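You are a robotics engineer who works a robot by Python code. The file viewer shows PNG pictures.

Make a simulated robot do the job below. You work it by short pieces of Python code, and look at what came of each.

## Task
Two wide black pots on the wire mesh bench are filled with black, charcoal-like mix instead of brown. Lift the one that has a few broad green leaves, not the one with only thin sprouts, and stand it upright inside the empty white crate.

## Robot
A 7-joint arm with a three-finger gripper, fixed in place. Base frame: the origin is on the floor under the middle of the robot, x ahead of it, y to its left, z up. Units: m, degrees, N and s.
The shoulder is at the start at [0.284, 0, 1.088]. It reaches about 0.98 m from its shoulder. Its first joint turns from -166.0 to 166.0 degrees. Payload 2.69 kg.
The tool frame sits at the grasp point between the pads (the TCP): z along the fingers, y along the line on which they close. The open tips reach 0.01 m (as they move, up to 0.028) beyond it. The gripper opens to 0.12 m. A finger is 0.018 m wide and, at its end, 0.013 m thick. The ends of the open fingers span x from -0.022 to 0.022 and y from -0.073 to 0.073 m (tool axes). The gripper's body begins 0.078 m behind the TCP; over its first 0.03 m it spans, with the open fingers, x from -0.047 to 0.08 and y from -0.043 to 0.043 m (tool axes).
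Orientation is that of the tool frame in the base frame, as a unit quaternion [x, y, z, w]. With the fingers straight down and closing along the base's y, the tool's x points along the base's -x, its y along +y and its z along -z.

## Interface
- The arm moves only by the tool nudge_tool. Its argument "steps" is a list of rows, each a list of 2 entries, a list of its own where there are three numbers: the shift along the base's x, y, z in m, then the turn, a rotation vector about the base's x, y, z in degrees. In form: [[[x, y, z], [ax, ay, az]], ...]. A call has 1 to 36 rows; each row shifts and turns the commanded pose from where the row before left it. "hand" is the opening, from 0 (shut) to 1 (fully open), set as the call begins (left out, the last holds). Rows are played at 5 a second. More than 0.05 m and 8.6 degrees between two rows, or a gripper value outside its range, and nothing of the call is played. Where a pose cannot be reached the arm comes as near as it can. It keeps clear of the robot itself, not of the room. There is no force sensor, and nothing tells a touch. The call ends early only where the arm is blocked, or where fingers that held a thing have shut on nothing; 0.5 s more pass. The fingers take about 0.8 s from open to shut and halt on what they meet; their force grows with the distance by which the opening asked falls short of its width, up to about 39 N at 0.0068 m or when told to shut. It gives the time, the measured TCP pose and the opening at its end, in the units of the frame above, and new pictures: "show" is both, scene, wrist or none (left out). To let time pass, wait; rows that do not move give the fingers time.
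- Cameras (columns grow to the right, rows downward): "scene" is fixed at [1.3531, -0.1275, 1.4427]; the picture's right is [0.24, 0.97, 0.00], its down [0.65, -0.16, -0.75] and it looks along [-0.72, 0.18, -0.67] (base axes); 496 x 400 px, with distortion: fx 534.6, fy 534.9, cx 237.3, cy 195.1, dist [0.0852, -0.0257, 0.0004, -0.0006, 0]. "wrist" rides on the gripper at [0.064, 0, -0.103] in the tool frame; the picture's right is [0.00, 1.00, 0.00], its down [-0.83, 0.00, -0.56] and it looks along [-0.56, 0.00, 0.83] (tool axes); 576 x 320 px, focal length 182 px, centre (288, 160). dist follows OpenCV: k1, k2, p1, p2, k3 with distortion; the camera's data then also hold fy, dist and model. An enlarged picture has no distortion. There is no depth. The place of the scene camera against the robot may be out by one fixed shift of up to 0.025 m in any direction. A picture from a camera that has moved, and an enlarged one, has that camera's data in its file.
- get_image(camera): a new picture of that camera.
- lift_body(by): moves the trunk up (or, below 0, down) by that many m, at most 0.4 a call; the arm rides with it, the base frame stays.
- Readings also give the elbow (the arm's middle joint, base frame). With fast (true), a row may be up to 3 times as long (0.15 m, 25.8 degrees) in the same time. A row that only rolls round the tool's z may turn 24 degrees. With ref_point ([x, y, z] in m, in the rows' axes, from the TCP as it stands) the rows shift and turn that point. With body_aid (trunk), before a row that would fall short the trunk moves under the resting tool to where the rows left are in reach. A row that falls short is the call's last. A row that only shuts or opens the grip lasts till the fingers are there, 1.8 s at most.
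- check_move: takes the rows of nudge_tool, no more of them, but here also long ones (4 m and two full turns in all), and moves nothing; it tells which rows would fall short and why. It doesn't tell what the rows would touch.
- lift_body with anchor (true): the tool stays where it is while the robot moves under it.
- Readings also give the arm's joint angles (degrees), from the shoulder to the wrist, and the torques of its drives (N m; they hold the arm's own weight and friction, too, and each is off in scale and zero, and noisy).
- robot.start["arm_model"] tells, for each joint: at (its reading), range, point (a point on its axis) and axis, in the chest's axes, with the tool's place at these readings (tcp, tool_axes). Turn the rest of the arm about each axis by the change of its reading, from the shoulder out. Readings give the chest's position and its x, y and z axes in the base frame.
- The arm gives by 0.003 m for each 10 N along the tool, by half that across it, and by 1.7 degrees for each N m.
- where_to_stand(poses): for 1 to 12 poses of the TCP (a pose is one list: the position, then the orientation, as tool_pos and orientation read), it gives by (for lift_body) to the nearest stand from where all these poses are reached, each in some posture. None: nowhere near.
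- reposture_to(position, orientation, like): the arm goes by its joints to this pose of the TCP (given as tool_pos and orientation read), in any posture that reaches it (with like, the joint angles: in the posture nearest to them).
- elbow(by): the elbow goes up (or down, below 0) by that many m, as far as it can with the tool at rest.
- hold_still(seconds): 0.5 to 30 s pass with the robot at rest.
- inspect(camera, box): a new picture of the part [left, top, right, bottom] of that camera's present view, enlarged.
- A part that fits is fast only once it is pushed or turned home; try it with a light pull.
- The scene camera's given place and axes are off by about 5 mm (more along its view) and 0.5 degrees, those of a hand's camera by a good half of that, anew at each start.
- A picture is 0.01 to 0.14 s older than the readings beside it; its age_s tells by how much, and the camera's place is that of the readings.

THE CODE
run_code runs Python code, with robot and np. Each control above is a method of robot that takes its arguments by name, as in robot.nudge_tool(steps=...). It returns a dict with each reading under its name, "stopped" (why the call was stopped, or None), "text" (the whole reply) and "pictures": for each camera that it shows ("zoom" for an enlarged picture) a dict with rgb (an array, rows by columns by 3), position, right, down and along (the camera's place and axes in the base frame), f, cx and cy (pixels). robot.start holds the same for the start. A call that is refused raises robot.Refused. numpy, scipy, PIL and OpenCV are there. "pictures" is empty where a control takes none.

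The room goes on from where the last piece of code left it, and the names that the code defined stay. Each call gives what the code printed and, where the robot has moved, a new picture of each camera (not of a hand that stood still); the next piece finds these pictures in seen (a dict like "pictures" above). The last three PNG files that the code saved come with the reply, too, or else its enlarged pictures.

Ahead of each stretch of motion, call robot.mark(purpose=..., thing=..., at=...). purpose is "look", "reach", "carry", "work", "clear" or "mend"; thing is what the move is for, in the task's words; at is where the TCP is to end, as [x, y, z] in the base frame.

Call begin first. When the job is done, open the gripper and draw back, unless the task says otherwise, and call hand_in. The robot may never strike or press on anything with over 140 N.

Request:
begin()

```text
The code runs in /workdir/runs/start0.
time_s: 0.0
tool_pos: [0.4724, 0.3258, 0.9946]
orientation: [0.0, 1.0, 0.0, -0.001]
width: 0.12
joint angles: [-58.2, 11.4, 2.0, 126.8, -0.7, 41.8, 60.7]
joint torques: [0.04, -15.61, -1.13, -7.59, -0.03, -0.28, 0.18]
elbow: [0.3442, 0.0996, 1.4647]
trunk travel left (down, up): [-0.385, 0.201]
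chest position: [0.2839, 0.0007, 1.0871]
chest axes: [[1.0, -0.0002, -0.0007], [0.0002, 1.0, -0.0008], [0.0007, 0.0008, 1.0]]
at 0 s; pictures: scene, wrist
```

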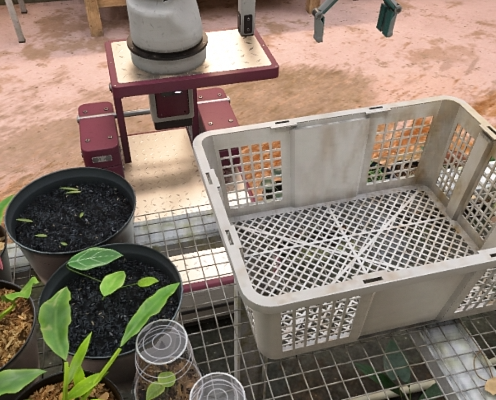

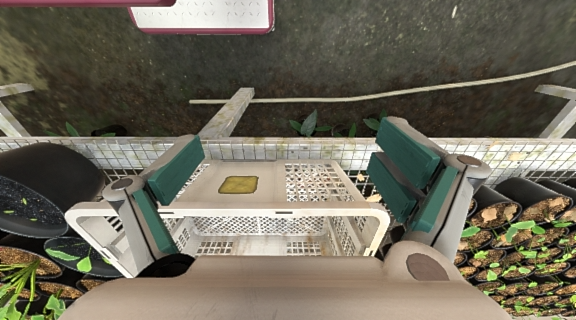

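```python
import numpy as np, cv2, json
from PIL import Image
s=robot.start
print({k:(v if k not in('pictures',) else None) for k,v in s.items()})
for k,p in s['pictures'].items():
    print(k,{a:(b if a!='rgb' else b.shape) for a,b in p.items()})
S0=s['pictures']['scene'];W0=s['pictures']['wrist']
Image.fromarray(S0['rgb']).resize((1488,1200),Image.LANCZOS).save('s.png')
Image.fromarray(W0['rgb']).resize((1728,960),Image.LANCZOS).save('w.png')
```

```text
{'stopped': None, 'text': 'time_s: 0.0\ntool_pos: [0.4724, 0.3258, 0.9946]\norientation: [0.0, 1.0, 0.0, -0.001]\nwidth: 0.12\njoint angles: [-58.2, 11.4, 2.0, 126.8, -0.7, 41.8, 60.7]\njoint torques: [0.04, -15.61, -1.13, -7.59, -0.03, -0.28, 0.18]\nelbow: [0.3442, 0.0996, 1.4647]\ntrunk travel left (down, up): [-0.385, 0.201]\nchest position: [0.2839, 0.0007, 1.0871]\nchest axes: [[1.0, -0.0002, -0.0007], [0.0002, 1.0, -0.0008], [0.0007, 0.0008, 1.0]]', 'time_s': 0.0, 'tool_pos': [0.4724, 0.3258, 0.9946], 'orientation': [0.0, 1.0, 0.0, -0.001], 'width': 0.12, 'joint angles': [-58.2, 11.4, 2.0, 126.8, -0.7, 41.8, 60.7], 'joint torques': [0.04, -15.61, -1.13, -7.59, -0.03, -0.28, 0.18], 'elbow': [0.3442, 0.0996, 1.4647], 'trunk travel left (down, up)': [-0.385, 0.201], 'chest position': [0.2839, 0.0007, 1.0871], 'chest axes': [[1.0, -0.0002, -0.0007], [0.0002, 1.0, -0.0008], [0.0007, 0.0008, 1.0]], 'pictures': None, 'arm_model': {'at': [-58.2, 11.37, 2.0, 126.81, -0.68, 41.8, 60.66], 'range': [[-164.0, 164.0], [-84.0, 118.0], [-147.0, 147.0], [2.0, 147.0], [-164.0, 164.0], [-115.0, 115.0], [-172.0, 172.0]], 'point': [[-0.0007, -0.0007, -0.1564], [-0.0008, -0.0008, 0.0014], [0.0113, 0.0188, 0.1168], [0.0584, 0.0974, 0.3785], [0.1094, 0.1869, 0.3213], [0.1869, 0.3245, 0.1452], [0.187, 0.3245, 0.0752]], 'axis': [[0.0007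, 0.0008, -1.0], [-0.8499, 0.527, -0.0002], [0.1032, 0.1669, 0.9806], [-0.8674, 0.4976, 0.0066], [0.3279, 0.5815, -0.7445], [-0.8718, 0.4899, -0.0013], [0.0018, 0.0006, -1.0]], 'slides': [False, False, False, False, False, False, False], 'tcp': [0.1873, 0.3246, -0.0902], 'tool_axes': [[-1.0, 0.0, -0.0018], [0.0, 1.0, 0.0006], [0.0018, 0.0006, -1.0]]}}
scene {'position': array([ 1.3531, -0.1275,  1.4427]), 'right': array([0.2417, 0.9704, 0.    ]), 'down': array([ 0.6455, -0.1608, -0.7467]), 'along': array([-0.7246,  0.1805, -0.6652]), 'f': 534.6, 'cx': 237.3, 'cy': 195.1, 'fy': 534.9, 'dist': array([ 0.0852, -0.0257,  0.0004, -0.0006,  0.    ]), 'model': 'radial', 'age_s': 0.079, 'rgb': (400, 496, 3)}
wrist {'position': array([0.4083, 0.327 , 1.0969]), 'right': array([-4.3e-03,  1.0e+00, -8.0e-04]), 'down': array([0.8309, 0.004 , 0.5565]), 'along': array([ 0.5565,  0.0017, -0.8309]), 'f': 181.6, 'cx': 288.0, 'cy': 160.0, 'age_s': 0.042, 'rgb': (320, 576, 3)}
at 0 s; pictures: s.png, w.png
```

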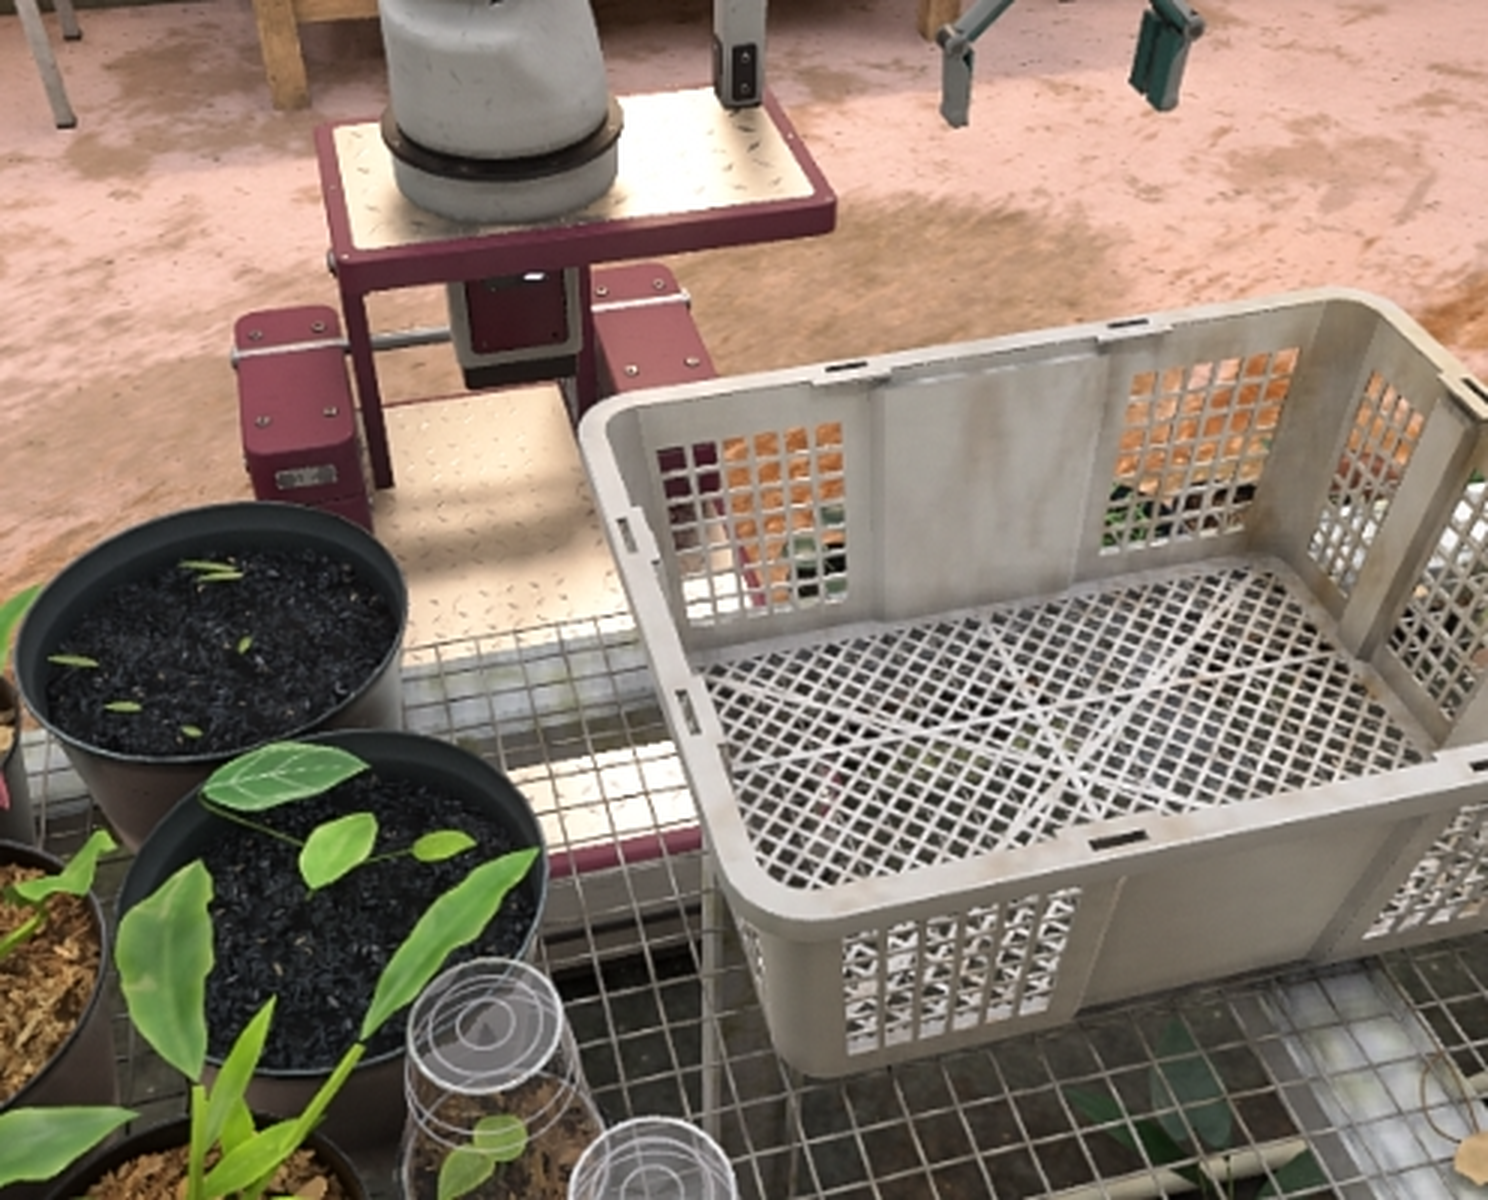

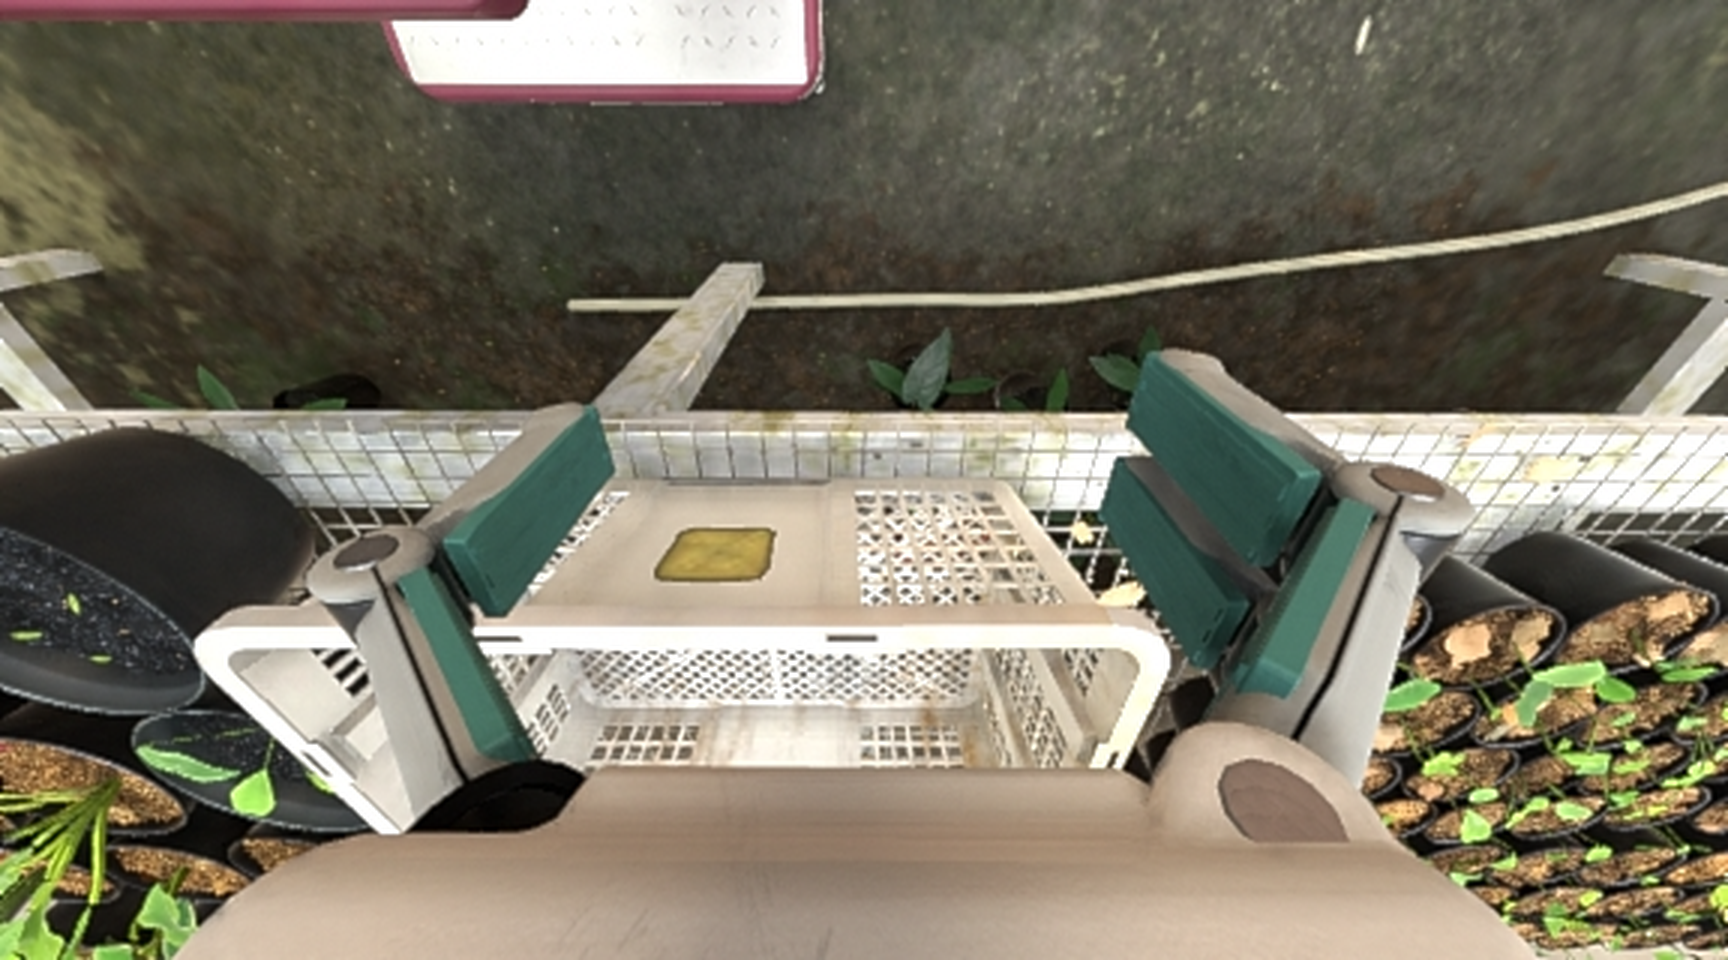

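```python
z1=robot.inspect(camera='scene',box=[0,150,250,400])
z2=robot.inspect(camera='scene',box=[20,230,200,380])
z3=robot.inspect(camera='wrist',box=[0,130,200,320])
for z in (z1,z2,z3):
    p=z['pictures']['zoom'];print({a:(b if a!='rgb' else b.shape) for a,b in p.items()})
```

```text
{'position': array([ 1.3531, -0.1275,  1.4427]), 'right': array([0.2417, 0.9704, 0.    ]), 'down': array([ 0.6455, -0.1608, -0.7467]), 'along': array([-0.7246,  0.1805, -0.6652]), 'f': 852.1, 'cx': 407.7, 'cy': 71.7, 'age_s': 0.079, 'rgb': (394, 496, 3)}
{'position': array([ 1.3531, -0.1275,  1.4427]), 'right': array([0.2417, 0.9704, 0.    ]), 'down': array([ 0.6455, -0.1608, -0.7467]), 'along': array([-0.7246,  0.1805, -0.6652]), 'f': 1419.0, 'cx': 581.2, 'cy': -91.4, 'age_s': 0.079, 'rgb': (394, 496, 3)}
{'position': array([0.4083, 0.327 , 1.0969]), 'right': array([-4.3e-03,  1.0e+00, -8.0e-04]), 'down': array([0.8309, 0.004 , 0.5565]), 'along': array([ 0.5565,  0.0017, -0.8309]), 'f': 305.8, 'cx': 485.1, 'cy': 50.5, 'age_s': 0.042, 'rgb': (320, 576, 3)}
at 0 s; pictures: 002_zoom.png, 003_zoom.png, 004_zoom.png
```

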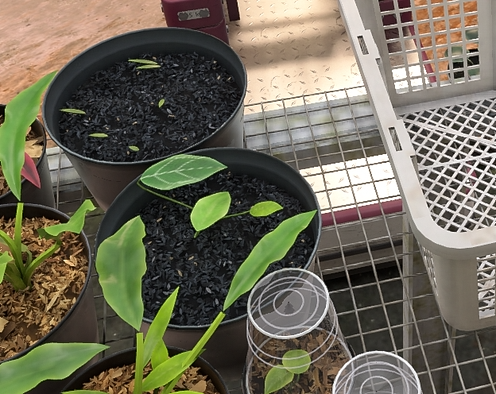

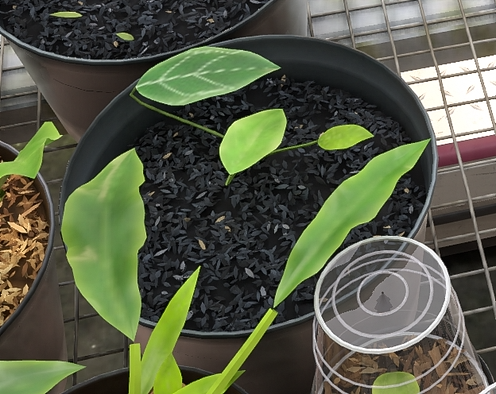

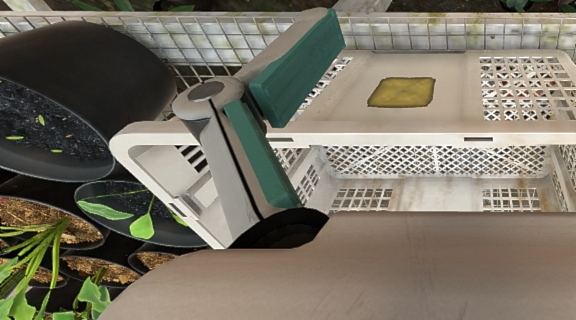

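```python
def ray(c,u,v):
    if 'dist' in c and c.get('dist') is not None:
        K=np.array([[c['f'],0,c['cx']],[0,c.get('fy',c['f']),c['cy']],[0,0,1]])
        x,y=cv2.undistortPoints(np.array([[[u,v]]],float),K,np.array(c['dist']))[0,0]
    else:
        x=(u-c['cx'])/c['f'];y=(v-c['cy'])/c['f']
    d=np.array(c['along'])+x*np.array(c['right'])+y*np.array(c['down'])
    return np.array(c['position']),d/np.linalg.norm(d)
def proj(c,P):
    P=np.atleast_2d(P)-np.array(c['position'])
    Q=np.stack([P@c['right'],P@c['down'],P@c['along']],1)
    K=np.array([[c['f'],0,c['cx']],[0,c.get('fy',c['f']),c['cy']],[0,0,1]])
    d=np.array(c['dist']) if c.get('dist') is not None else np.zeros(5)
    return cv2.projectPoints(Q,np.zeros(3),np.zeros(3),K,d)[0][:,0]
def tri(*rays):
    A=np.zeros((3,3));b=np.zeros(3)
    for o,d in rays:
        M=np.eye(3)-np.outer(d,d);A+=M;b+=M@o
    p=np.linalg.solve(A,b)
    return p,[float(np.linalg.norm(np.cross(p-o,d))) for o,d in rays]
def atz(c,u,v,z):
    o,d=ray(c,u,v);return o+d*(z-o[2])/d[2]
np.set_printoptions(precision=4,suppress=True)
def u3(x,y,k=3): return ((x+.5)/k-.5,(y+.5)/k-.5)
print('slot1',tri(ray(S0,*u3(846,368)),ray(W0,*u3(497,638))))
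print('slot2',tri(ray(S0,*u3(1128,323)),ray(W0,*u3(852,638))))
print('leaf mid',tri(ray(S0,*u3(338,850)),ray(W0,*u3(252,795))))
print('leaf big tip',tri(ray(S0,*u3(370,767)),ray(W0,*u3(241,773))))
print('slot left',tri(ray(S0,*u3(627,535)),ray(W0,*u3(313,763))))
za=robot.inspect(camera='wrist',box=[20,220,140,290])['pictures']['zoom']
zb=robot.inspect(camera='wrist',box=[0,130,140,250])['pictures']['zoom']
zc=robot.inspect(camera='scene',box=[290,0,420,60])['pictures']['zoom']
for n,z in (('za',za),('zb',zb),('zc',zc)):
    Image.fromarray(z['rgb']).resize((z['rgb'].shape[1]*2,z['rgb'].shape[0]*2),Image.LANCZOS).save(n+'.png')
```

```text
slot1 (array([0.6208, 0.1402, 0.9177]), [0.006318200510314426, 0.006318200510314513])
slot2 (array([0.6144, 0.3169, 0.9203]), [0.005143221708441649, 0.005143221708441485])
leaf mid (array([ 0.8686, -0.1752,  0.8728]), [0.004883518521818385, 0.004883518521818559])
leaf big tip (array([ 0.8276, -0.1562,  0.877 ]), [0.006161463658410896, 0.006161463658411011])
slot left (array([ 0.7376, -0.0148,  0.9176]), [0.005055413052221391, 0.005055413052221247])
at 0 s; pictures: za.png, zb.png, zc.png
```

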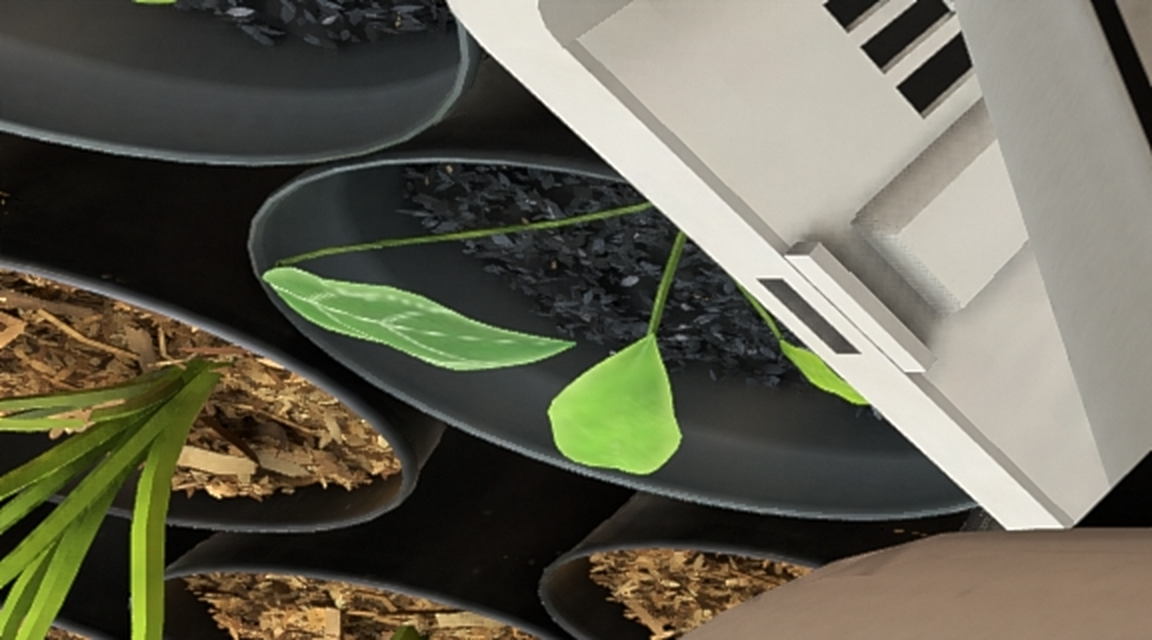

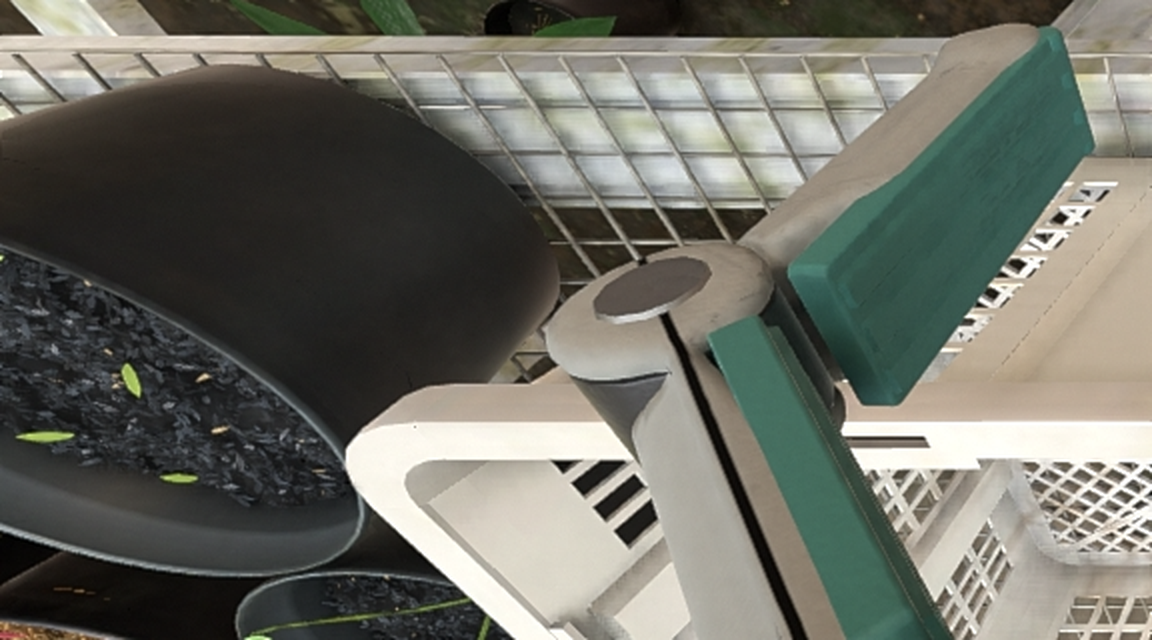

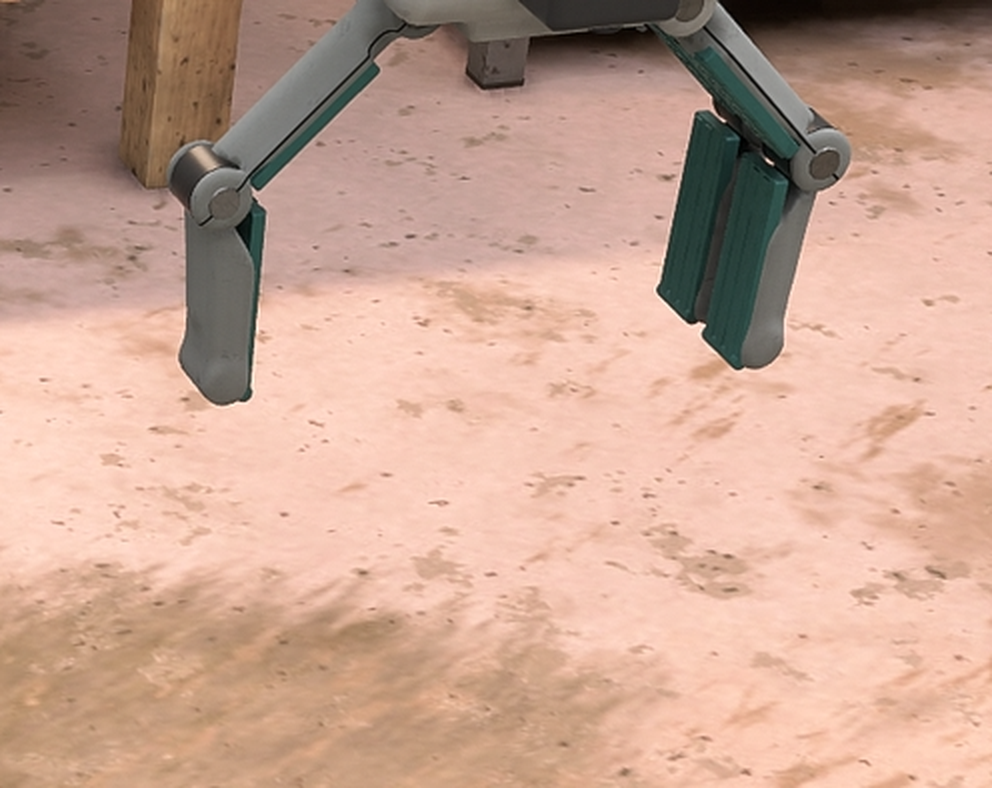

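```python
tp=np.array(s['tool_pos'])
P=np.array([[tp[0]+.009,tp[1]-.06,tp[2]-.01],[tp[0]-.022,tp[1]+.06,tp[2]-.01],[tp[0]+.022,tp[1]+.06,tp[2]-.01]])
print(proj(zc,P)*2, 'obs',[(250,400),(658,291),(738,368)], zc['f'])
zp=robot.inspect(camera='scene',box=[30,232,190,372])['pictures']['zoom']
zk1=robot.inspect(camera='scene',box=[185,85,400,260])['pictures']['zoom']
zk2=robot.inspect(camera='wrist',box=[140,150,400,280])['pictures']['zoom']
def sv(z,n,k=2): Image.fromarray(z['rgb']).resize((z['rgb'].shape[1]*k,z['rgb'].shape[0]*k),Image.LANCZOS).save(n+'.png')
sv(zp,'zp',3);sv(zk1,'zk1',3);sv(zk2,'zk2',3)
```

```text
[[298.3752 408.3028]
 [697.8443 302.5045]
 [775.4828 378.0337]] obs [(250, 400), (658, 291), (738, 368)] 2069.8
at 0 s; pictures: zp.png, zk1.png, zk2.png
```

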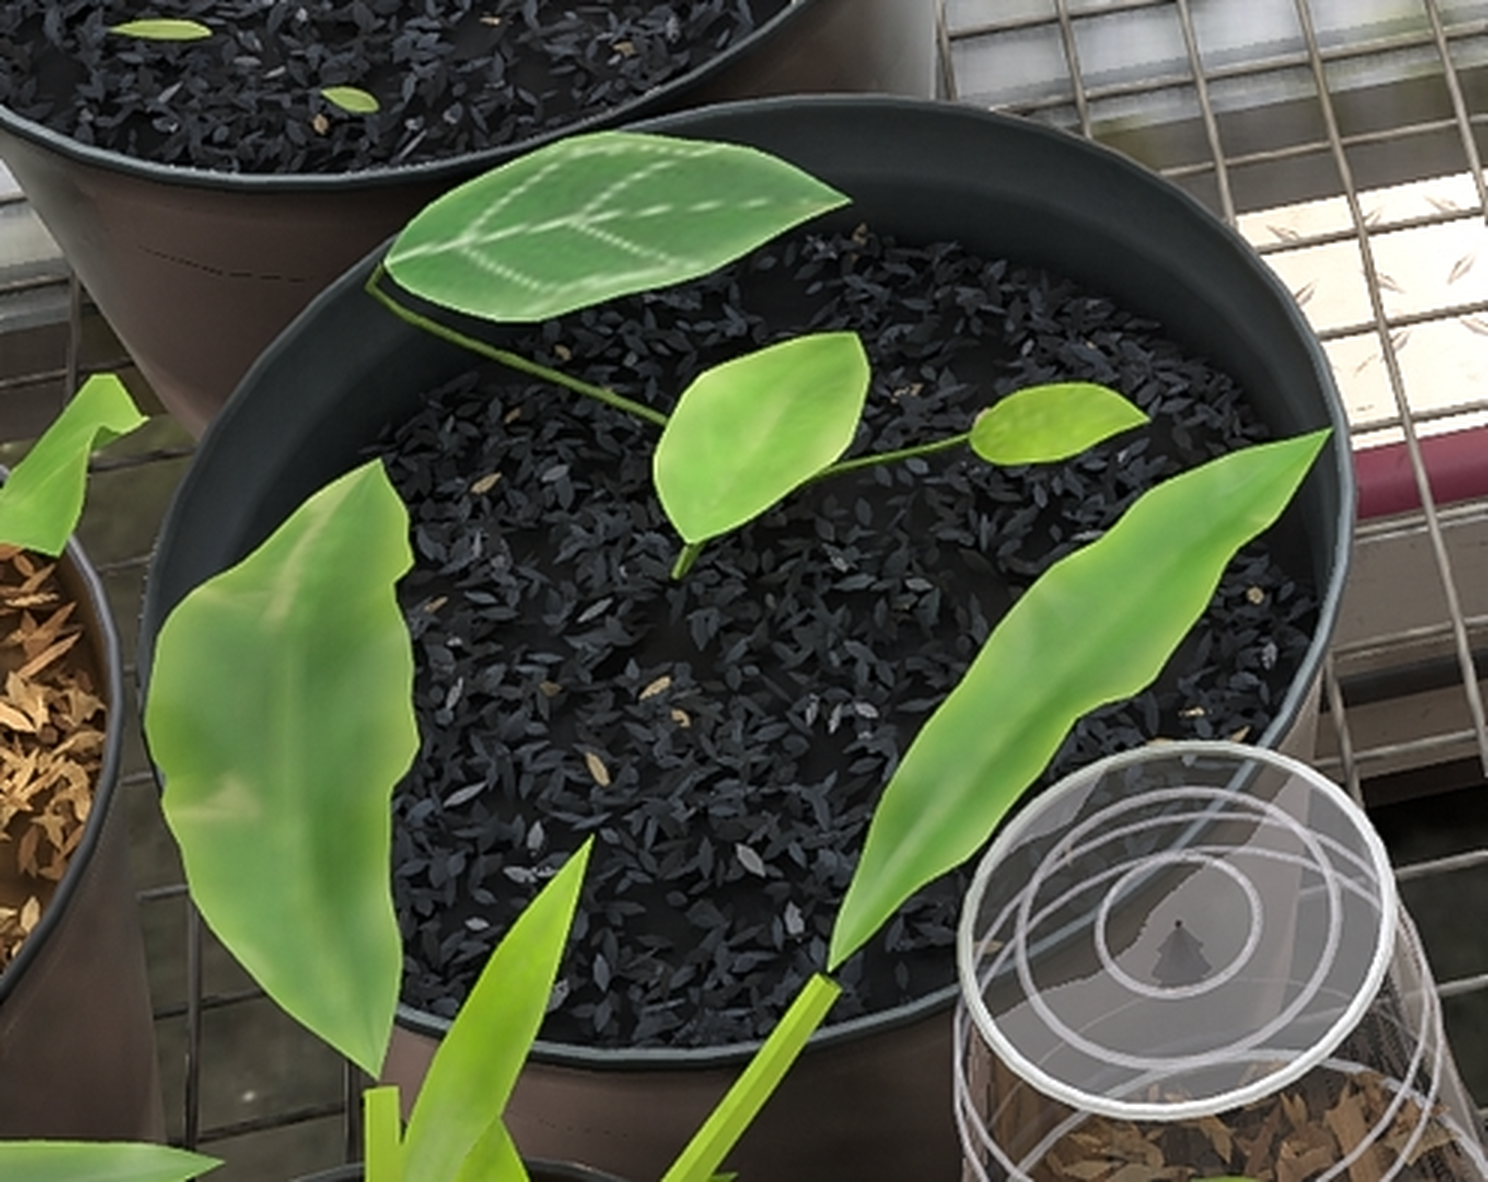

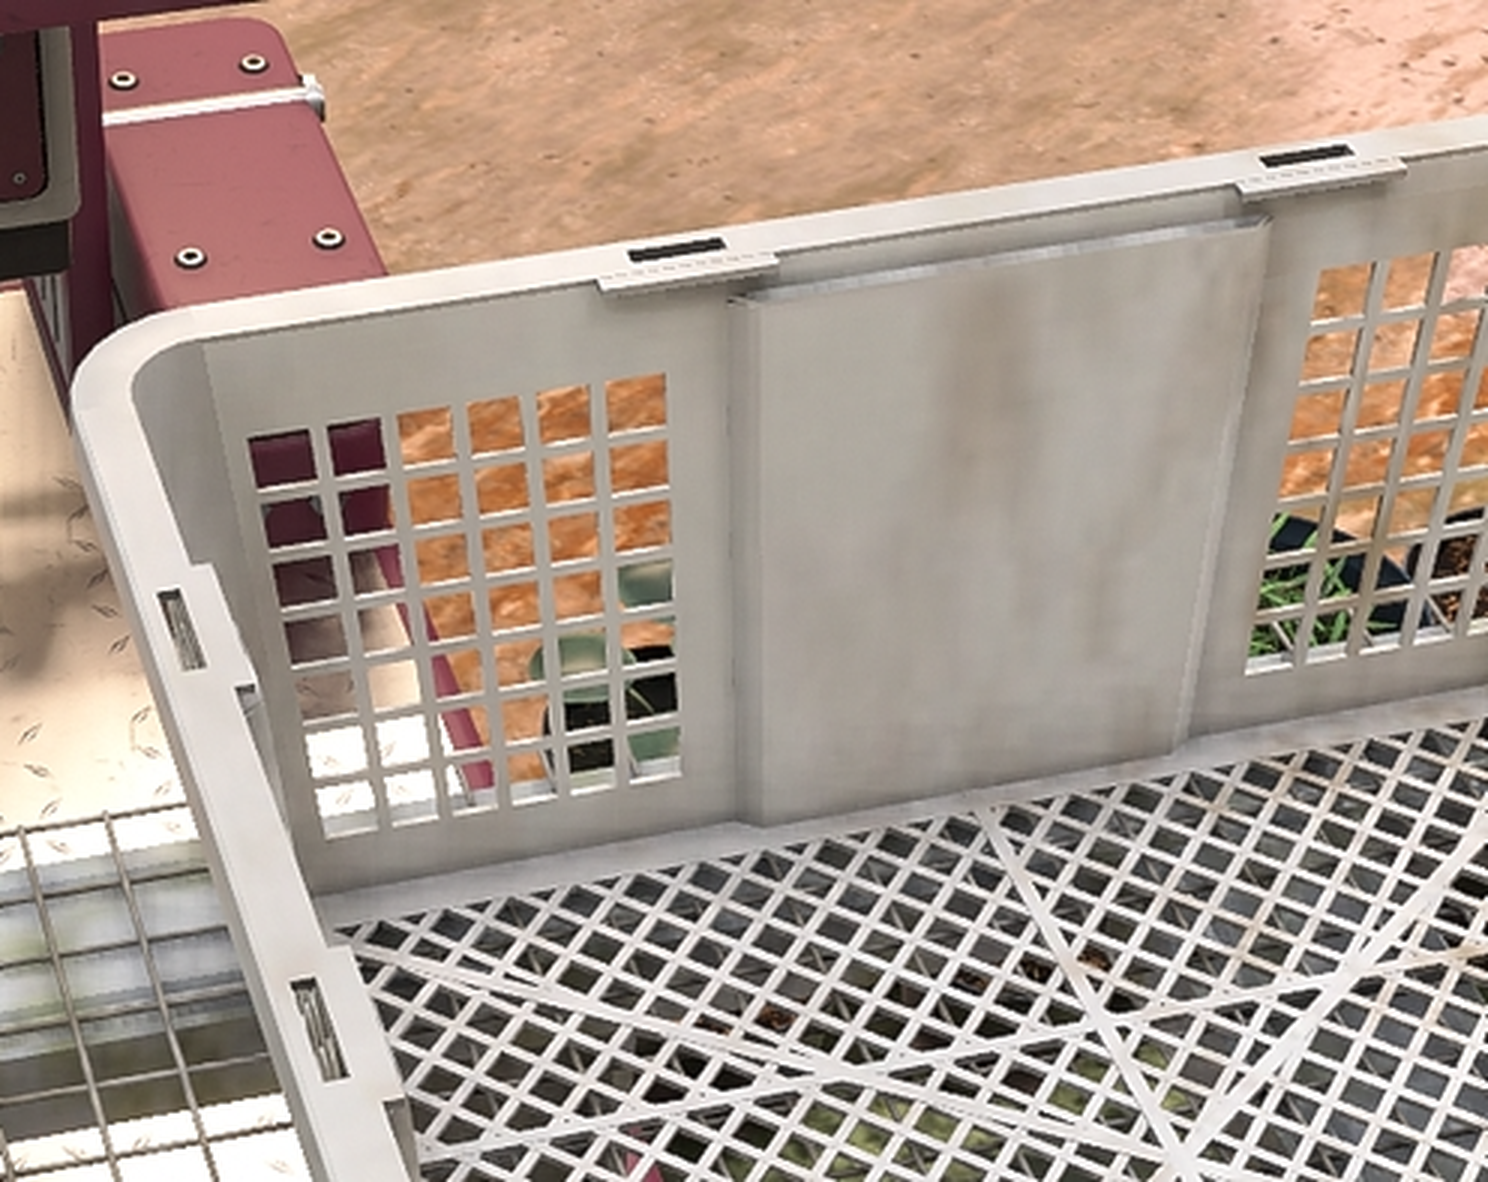

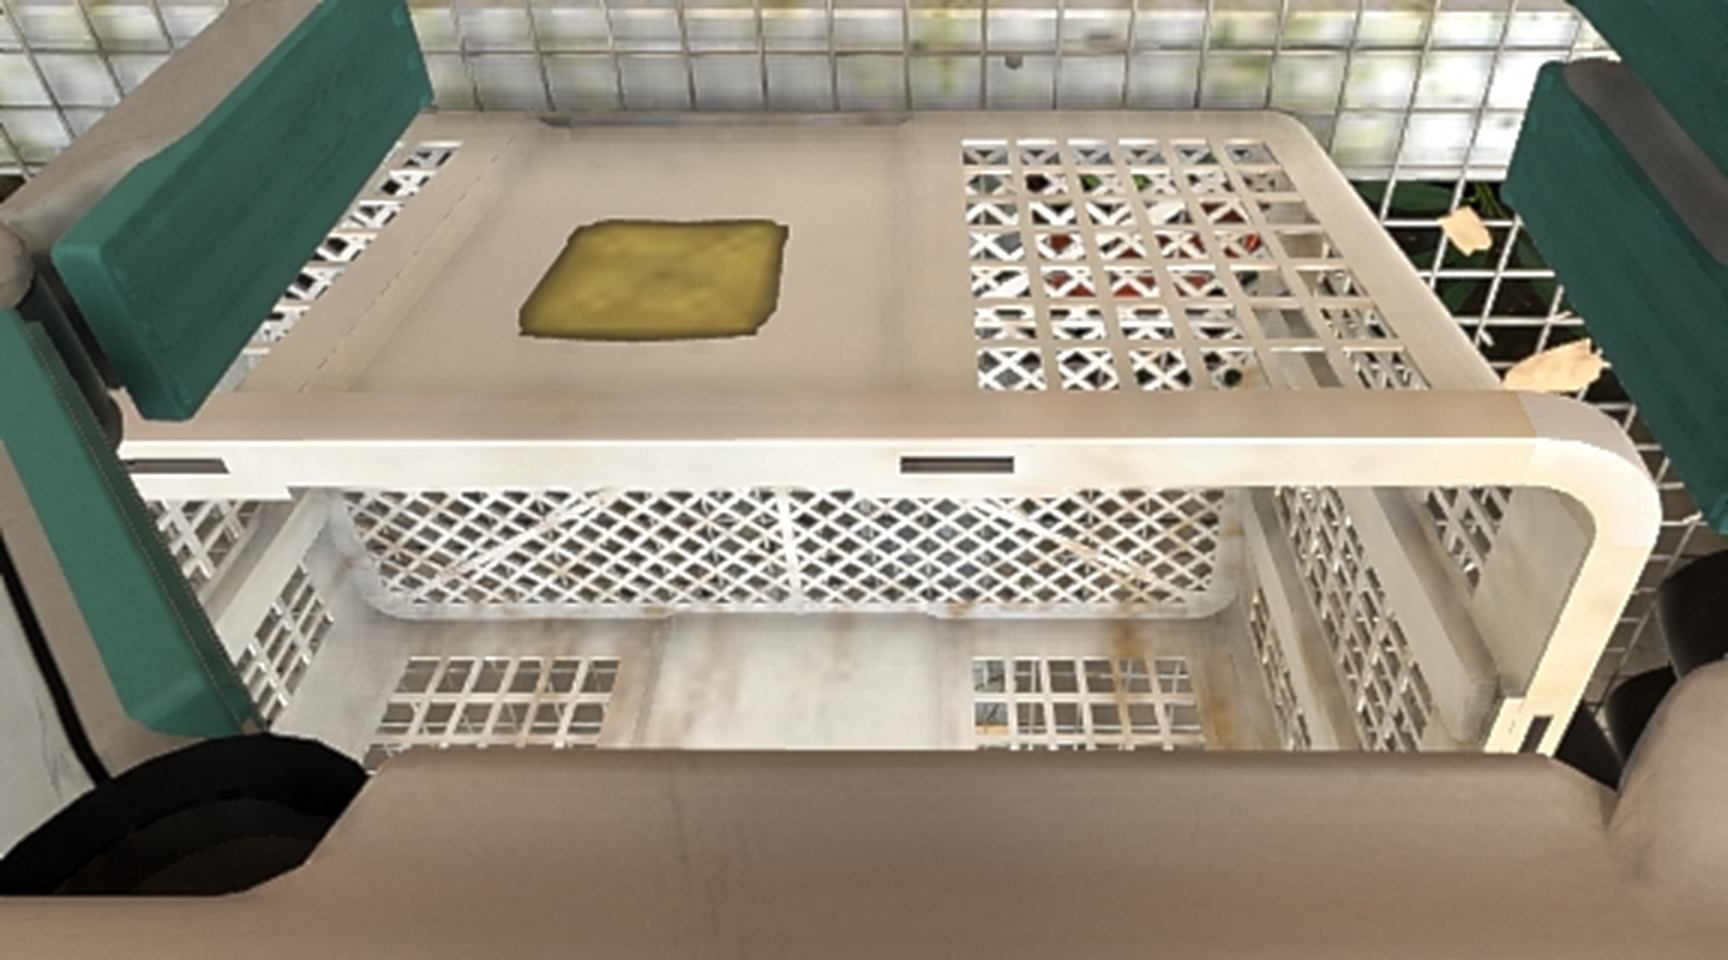

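```python
from scipy.optimize import least_squares
from scipy.spatial.transform import Rotation as R
def adj(c,sh,rv=np.zeros(3)):
    c=dict(c);Rm=R.from_rotvec(rv).as_matrix()
    c['position']=np.array(c['position'])+sh
    for k in('right','down','along'): c[k]=Rm@np.array(c[k])
    return c
pairs={
 'slot2':((zk1,u3(1306,156)),(zk2,u3(957,465))),
 'slot1R':((zk1,u3(722,242)),(zk2,u3(225,466))),
 'slotL':((zk1,u3(182,629)),(za,u3(808,316,2))),
 'tip':((zp,u3(850,201)),(za,u3(575,344,2))),
 'leafbase':((zp,u3(385,262)),(za,u3(264,273,2))),
 'smallbase':((zp,u3(970,438)),(za,u3(781,341,2))),
 'win_bl':((zk1,u3(1245,675)),(zk2,u3(962,141))),
 'win2_br':((zk1,u3(681,776)),(zk2,u3(462,143))),
}
rimS=[u3(*p) for p in [(850,97),(950,104),(1050,127),(1150,170),(1250,250),(1315,350),(1346,470),(1335,590),(1290,700),(1230,790),(1060,940),(900,1015),(700,1056),(600,1055),(420,1020),(146,620),(185,490),(250,375),(330,290)]]
rimW=[u3(*p,2) for p in [(252,235),(270,197),(330,170),(420,159),(520,163),(600,175),(262,282),(330,352),(420,410),(520,452),(680,495),(800,514),(900,516),(960,508)]]
fing=[u3(*p,2) for p in [(250,400),(658,291),(738,368)]]
def res(x,verbose=False):
    sh=x[:3];rv=x[3:6];wsh=x[6:9];wrv=x[9:12];cx,cy,cz,r=x[12:16]
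    out=list(sh/0.014)+list(rv/np.radians(.4))+list(wsh/0.002)+list(wrv/np.radians(.25))
    for n,((c1,p1),(c2,p2)) in pairs.items():
        o1,d1=ray(adj(c1,sh,rv),*p1);o2,d2=ray(adj(c2,wsh,wrv),*p2)
        nn=np.cross(d1,d2);e=(o1-o2)@nn/np.linalg.norm(nn);out.append(e/0.001)
        if verbose: print(n,tri((o1,d1),(o2,d2)))
    out+=list(((proj(adj(zc,sh,rv),P)-np.array(fing))/4).ravel())
    for c,pts in((adj(zp,sh,rv),rimS),(adj(za,wsh,wrv),rimW)):
        e=[np.hypot(*(atz(c,*p,cz)[:2]-[cx,cy]))-r for p in pts]
        if verbose: print(np.array(e))
        out+=list(np.array(e)/0.001)
    return np.array(out)
sol=least_squares(res,np.r_[np.zeros(12),.85,-.18,.85,.1])
print(sol.x);res(sol.x,True)
print('sd',np.sqrt(np.diag(np.linalg.inv(sol.jac.T@sol.jac))))
X=sol.x
SC=lambda c: adj(c,X[:3],X[3:6])
```

```text
[-0.0024  0.0123 -0.0015 -0.0015 -0.0027 -0.0011 -0.0004 -0.0011 -0.0003
 -0.0008 -0.0059 -0.0007  0.8732 -0.1698  0.859   0.0936]
slot2 (array([0.6209, 0.3201, 0.9197]), [0.00026630755763721014, 0.00026630755763713083])
slot1R (array([0.6221, 0.1585, 0.9198]), [0.000235013245190681, 0.0002350132451907642])
slotL (array([ 0.738 , -0.0065,  0.9197]), [0.00014761942148661355, 0.00014761942148678805])
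tip (array([ 0.8261, -0.1477,  0.8798]), [0.00017850737550529147, 0.0001785073755050674])
leafbase (array([ 0.8113, -0.2241,  0.87  ]), [0.0003262263674859469, 0.00032622636748607807])
smallbase (array([ 0.8632, -0.1346,  0.8595]), [0.00014094926727625725, 0.00014094926727627527])
win_bl (array([0.6462, 0.3185, 0.7609]), [2.2567865936716066e-05, 2.2567865936748826e-05])
win2_br (array([0.6478, 0.1481, 0.7611]), [0.0003166467774106252, 0.0003166467774105642])
[ 0.0002  0.0002  0.0002  0.0003  0.     -0.0003 -0.0001 -0.0001 -0.0003
 -0.0001  0.0005  0.0004  0.0003 -0.0001  0.0001 -0.     -0.0006  0.0002
  0.0004]
[-0.0004  0.0005  0.0001 -0.0002 -0.0002 -0.0003 -0.0003 -0.0007  0.001
  0.0006 -0.0013 -0.0003  0.0001  0.0002]
sd [0.0095 0.006  0.006  0.0036 0.0046 0.0043 0.0019 0.0014 0.0016 0.0026
 0.0021 0.0037 0.0047 0.0052 0.0027 0.001 ]
at 0 s; pictures: none, as the robot has not moved
```

```python
WC=lambda c: adj(c,X[6:9],X[9:12])
S=SC(S0)
for n,p in dict(a=(846,368),b=(1128,323),c=(627,535),d=(689,711),e=(1117,840),f=(1480,765),g=(1473,390)).items():
    print(n,atz(S,*u3(*p),0.9197))
for z in(0.725,0.73,0.735,0.74,0.745):
    print(z,'floor centre',atz(S,*u3(1070,773),z),'mid',atz(S,*u3(1033,706),z),'back',atz(SC(zk1),*u3(980,812),z),'wall/floor',atz(SC(zk1),*u3(700,825),z),'wrist front',atz(WC(zk2),*u3(795,602),z), 'outer bottom',atz(WC(zk2),*u3(1000,111),z))
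# soil edge
for z in(0.84,0.83,0.825,0.82,0.81):
    print(z,[round(float(np.hypot(*(atz(SC(zp),*u3(*p),z)[:2]-X[12:14]))),4) for p in[(860,232),(950,243),(1050,268),(1150,322),(1240,395),(450,385),(380,440)]])
# other pot rim
pts=[(250,502),(150,518),(60,570),(17,650),(40,725),(100,752),(180,762),(330,720),(390,660),(407,600),(380,545),(320,510)]
def fitc(c,pts,z):
    Q=np.array([atz(c,*p,z)[:2] for p in pts])
    o=least_squares(lambda x:np.hypot(*(Q-x[:2]).T)-x[2],np.r_[Q.mean(0),.05]);return o.x,np.abs(o.fun).max()
print(fitc(S,[u3(*p) for p in pts],0.859))
cup=[u3(*p) for p in[(1200,747),(1060,790),(965,930),(1020,1060),(1150,1110),(1320,1045),(1388,915),(1330,790)]]
for z in(0.85,0.88,0.9,0.92,0.95):print(z,fitc(SC(zp),cup,z), 'leaf tip',atz(SC(zp),*u3(1330,432),z),'leaf2 tip',atz(SC(zp),*u3(380,460),z))
zd=robot.inspect(camera='scene',box=[100,290,260,400])['pictures']['zoom'];sv(zd,'zd')
ze=robot.inspect(camera='scene',box=[0,270,150,400])['pictures']['zoom'];sv(ze,'ze')
zf=robot.inspect(camera='scene',box=[180,80,496,370])['pictures']['zoom'];sv(zf,'zf',3)
```

```text
a [0.6228 0.1453 0.9197]
b [0.6196 0.3204 0.9197]
c [ 0.7378 -0.0069  0.9197]
d [ 0.8646 -0.0049  0.9197]
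e [0.9782 0.1492 0.9197]
f [0.9763 0.3154 0.9197]
g [0.7306 0.4728 0.9197]
0.725 floor centre [0.7863 0.2426 0.725 ] mid [0.7302 0.2427 0.725 ] back [0.6466 0.2416 0.725 ] wall/floor [0.6321 0.1612 0.725 ] wrist front [0.9616 0.2301 0.725 ] outer bottom [0.6579 0.3319 0.725 ]
0.73 floor centre [0.7903 0.2401 0.73  ] mid [0.7346 0.2402 0.73  ] back [0.6515 0.2391 0.73  ] wall/floor [0.6371 0.1593 0.73  ] wrist front [0.9541 0.2314 0.73  ] outer bottom [0.6546 0.3318 0.73  ]
0.735 floor centre [0.7942 0.2376 0.735 ] mid [0.7389 0.2377 0.735 ] back [0.6564 0.2366 0.735 ] wall/floor [0.6421 0.1574 0.735 ] wrist front [0.9467 0.2327 0.735 ] outer bottom [0.6512 0.3318 0.735 ]
0.74 floor centre [0.7982 0.2351 0.74  ] mid [0.7432 0.2352 0.74  ] back [0.6613 0.2341 0.74  ] wall/floor [0.6471 0.1555 0.74  ] wrist front [0.9392 0.234  0.74  ] outer bottom [0.6478 0.3317 0.74  ]
0.745 floor centre [0.8021 0.2326 0.745 ] mid [0.7475 0.2327 0.745 ] back [0.6662 0.2317 0.745 ] wall/floor [0.6521 0.1535 0.745 ] wrist front [0.9318 0.2353 0.745 ] outer bottom [0.6445 0.3316 0.745 ]
0.84 [0.0795, 0.0789, 0.0797, 0.0802, 0.0832, 0.0772, 0.079]
0.83 [0.0883, 0.087, 0.0866, 0.0855, 0.0864, 0.0853, 0.0862]
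0.825 [0.0928, 0.0912, 0.0902, 0.0883, 0.0883, 0.0894, 0.09]
0.82 [0.0972, 0.0953, 0.0939, 0.0913, 0.0903, 0.0935, 0.0938]
0.81 [0.1062, 0.1037, 0.1015, 0.0975, 0.0948, 0.1019, 0.1015]
(array([ 0.6826, -0.2186,  0.0998]), np.float64(0.0024966733612487163))
0.85 (array([ 0.9545, -0.1149,  0.0312]), np.float64(0.00040103753131088063)) leaf tip [ 0.8683 -0.0775  0.85  ] leaf2 tip [ 0.8363 -0.2291  0.85  ]
0.88 (array([ 0.9746, -0.1149,  0.0296]), np.float64(0.0003806888661420857)) leaf tip [ 0.8928 -0.0794  0.88  ] leaf2 tip [ 0.8624 -0.2233  0.88  ]
0.9 (array([ 0.988 , -0.115 ,  0.0285]), np.float64(0.00036712308931686685)) leaf tip [ 0.9091 -0.0807  0.9   ] leaf2 tip [ 0.8798 -0.2195  0.9   ]
0.92 (array([ 1.0014, -0.115 ,  0.0275]), np.float64(0.000353557312524299)) leaf tip [ 0.9254 -0.082   0.92  ] leaf2 tip [ 0.8972 -0.2156  0.92  ]
0.95 (array([ 1.0215, -0.115 ,  0.0259]), np.float64(0.00033320864723531546)) leaf tip [ 0.9499 -0.0839  0.95  ] leaf2 tip [ 0.9233 -0.2098  0.95  ]
at 0 s; pictures: zd.png, ze.png, zf.png
```

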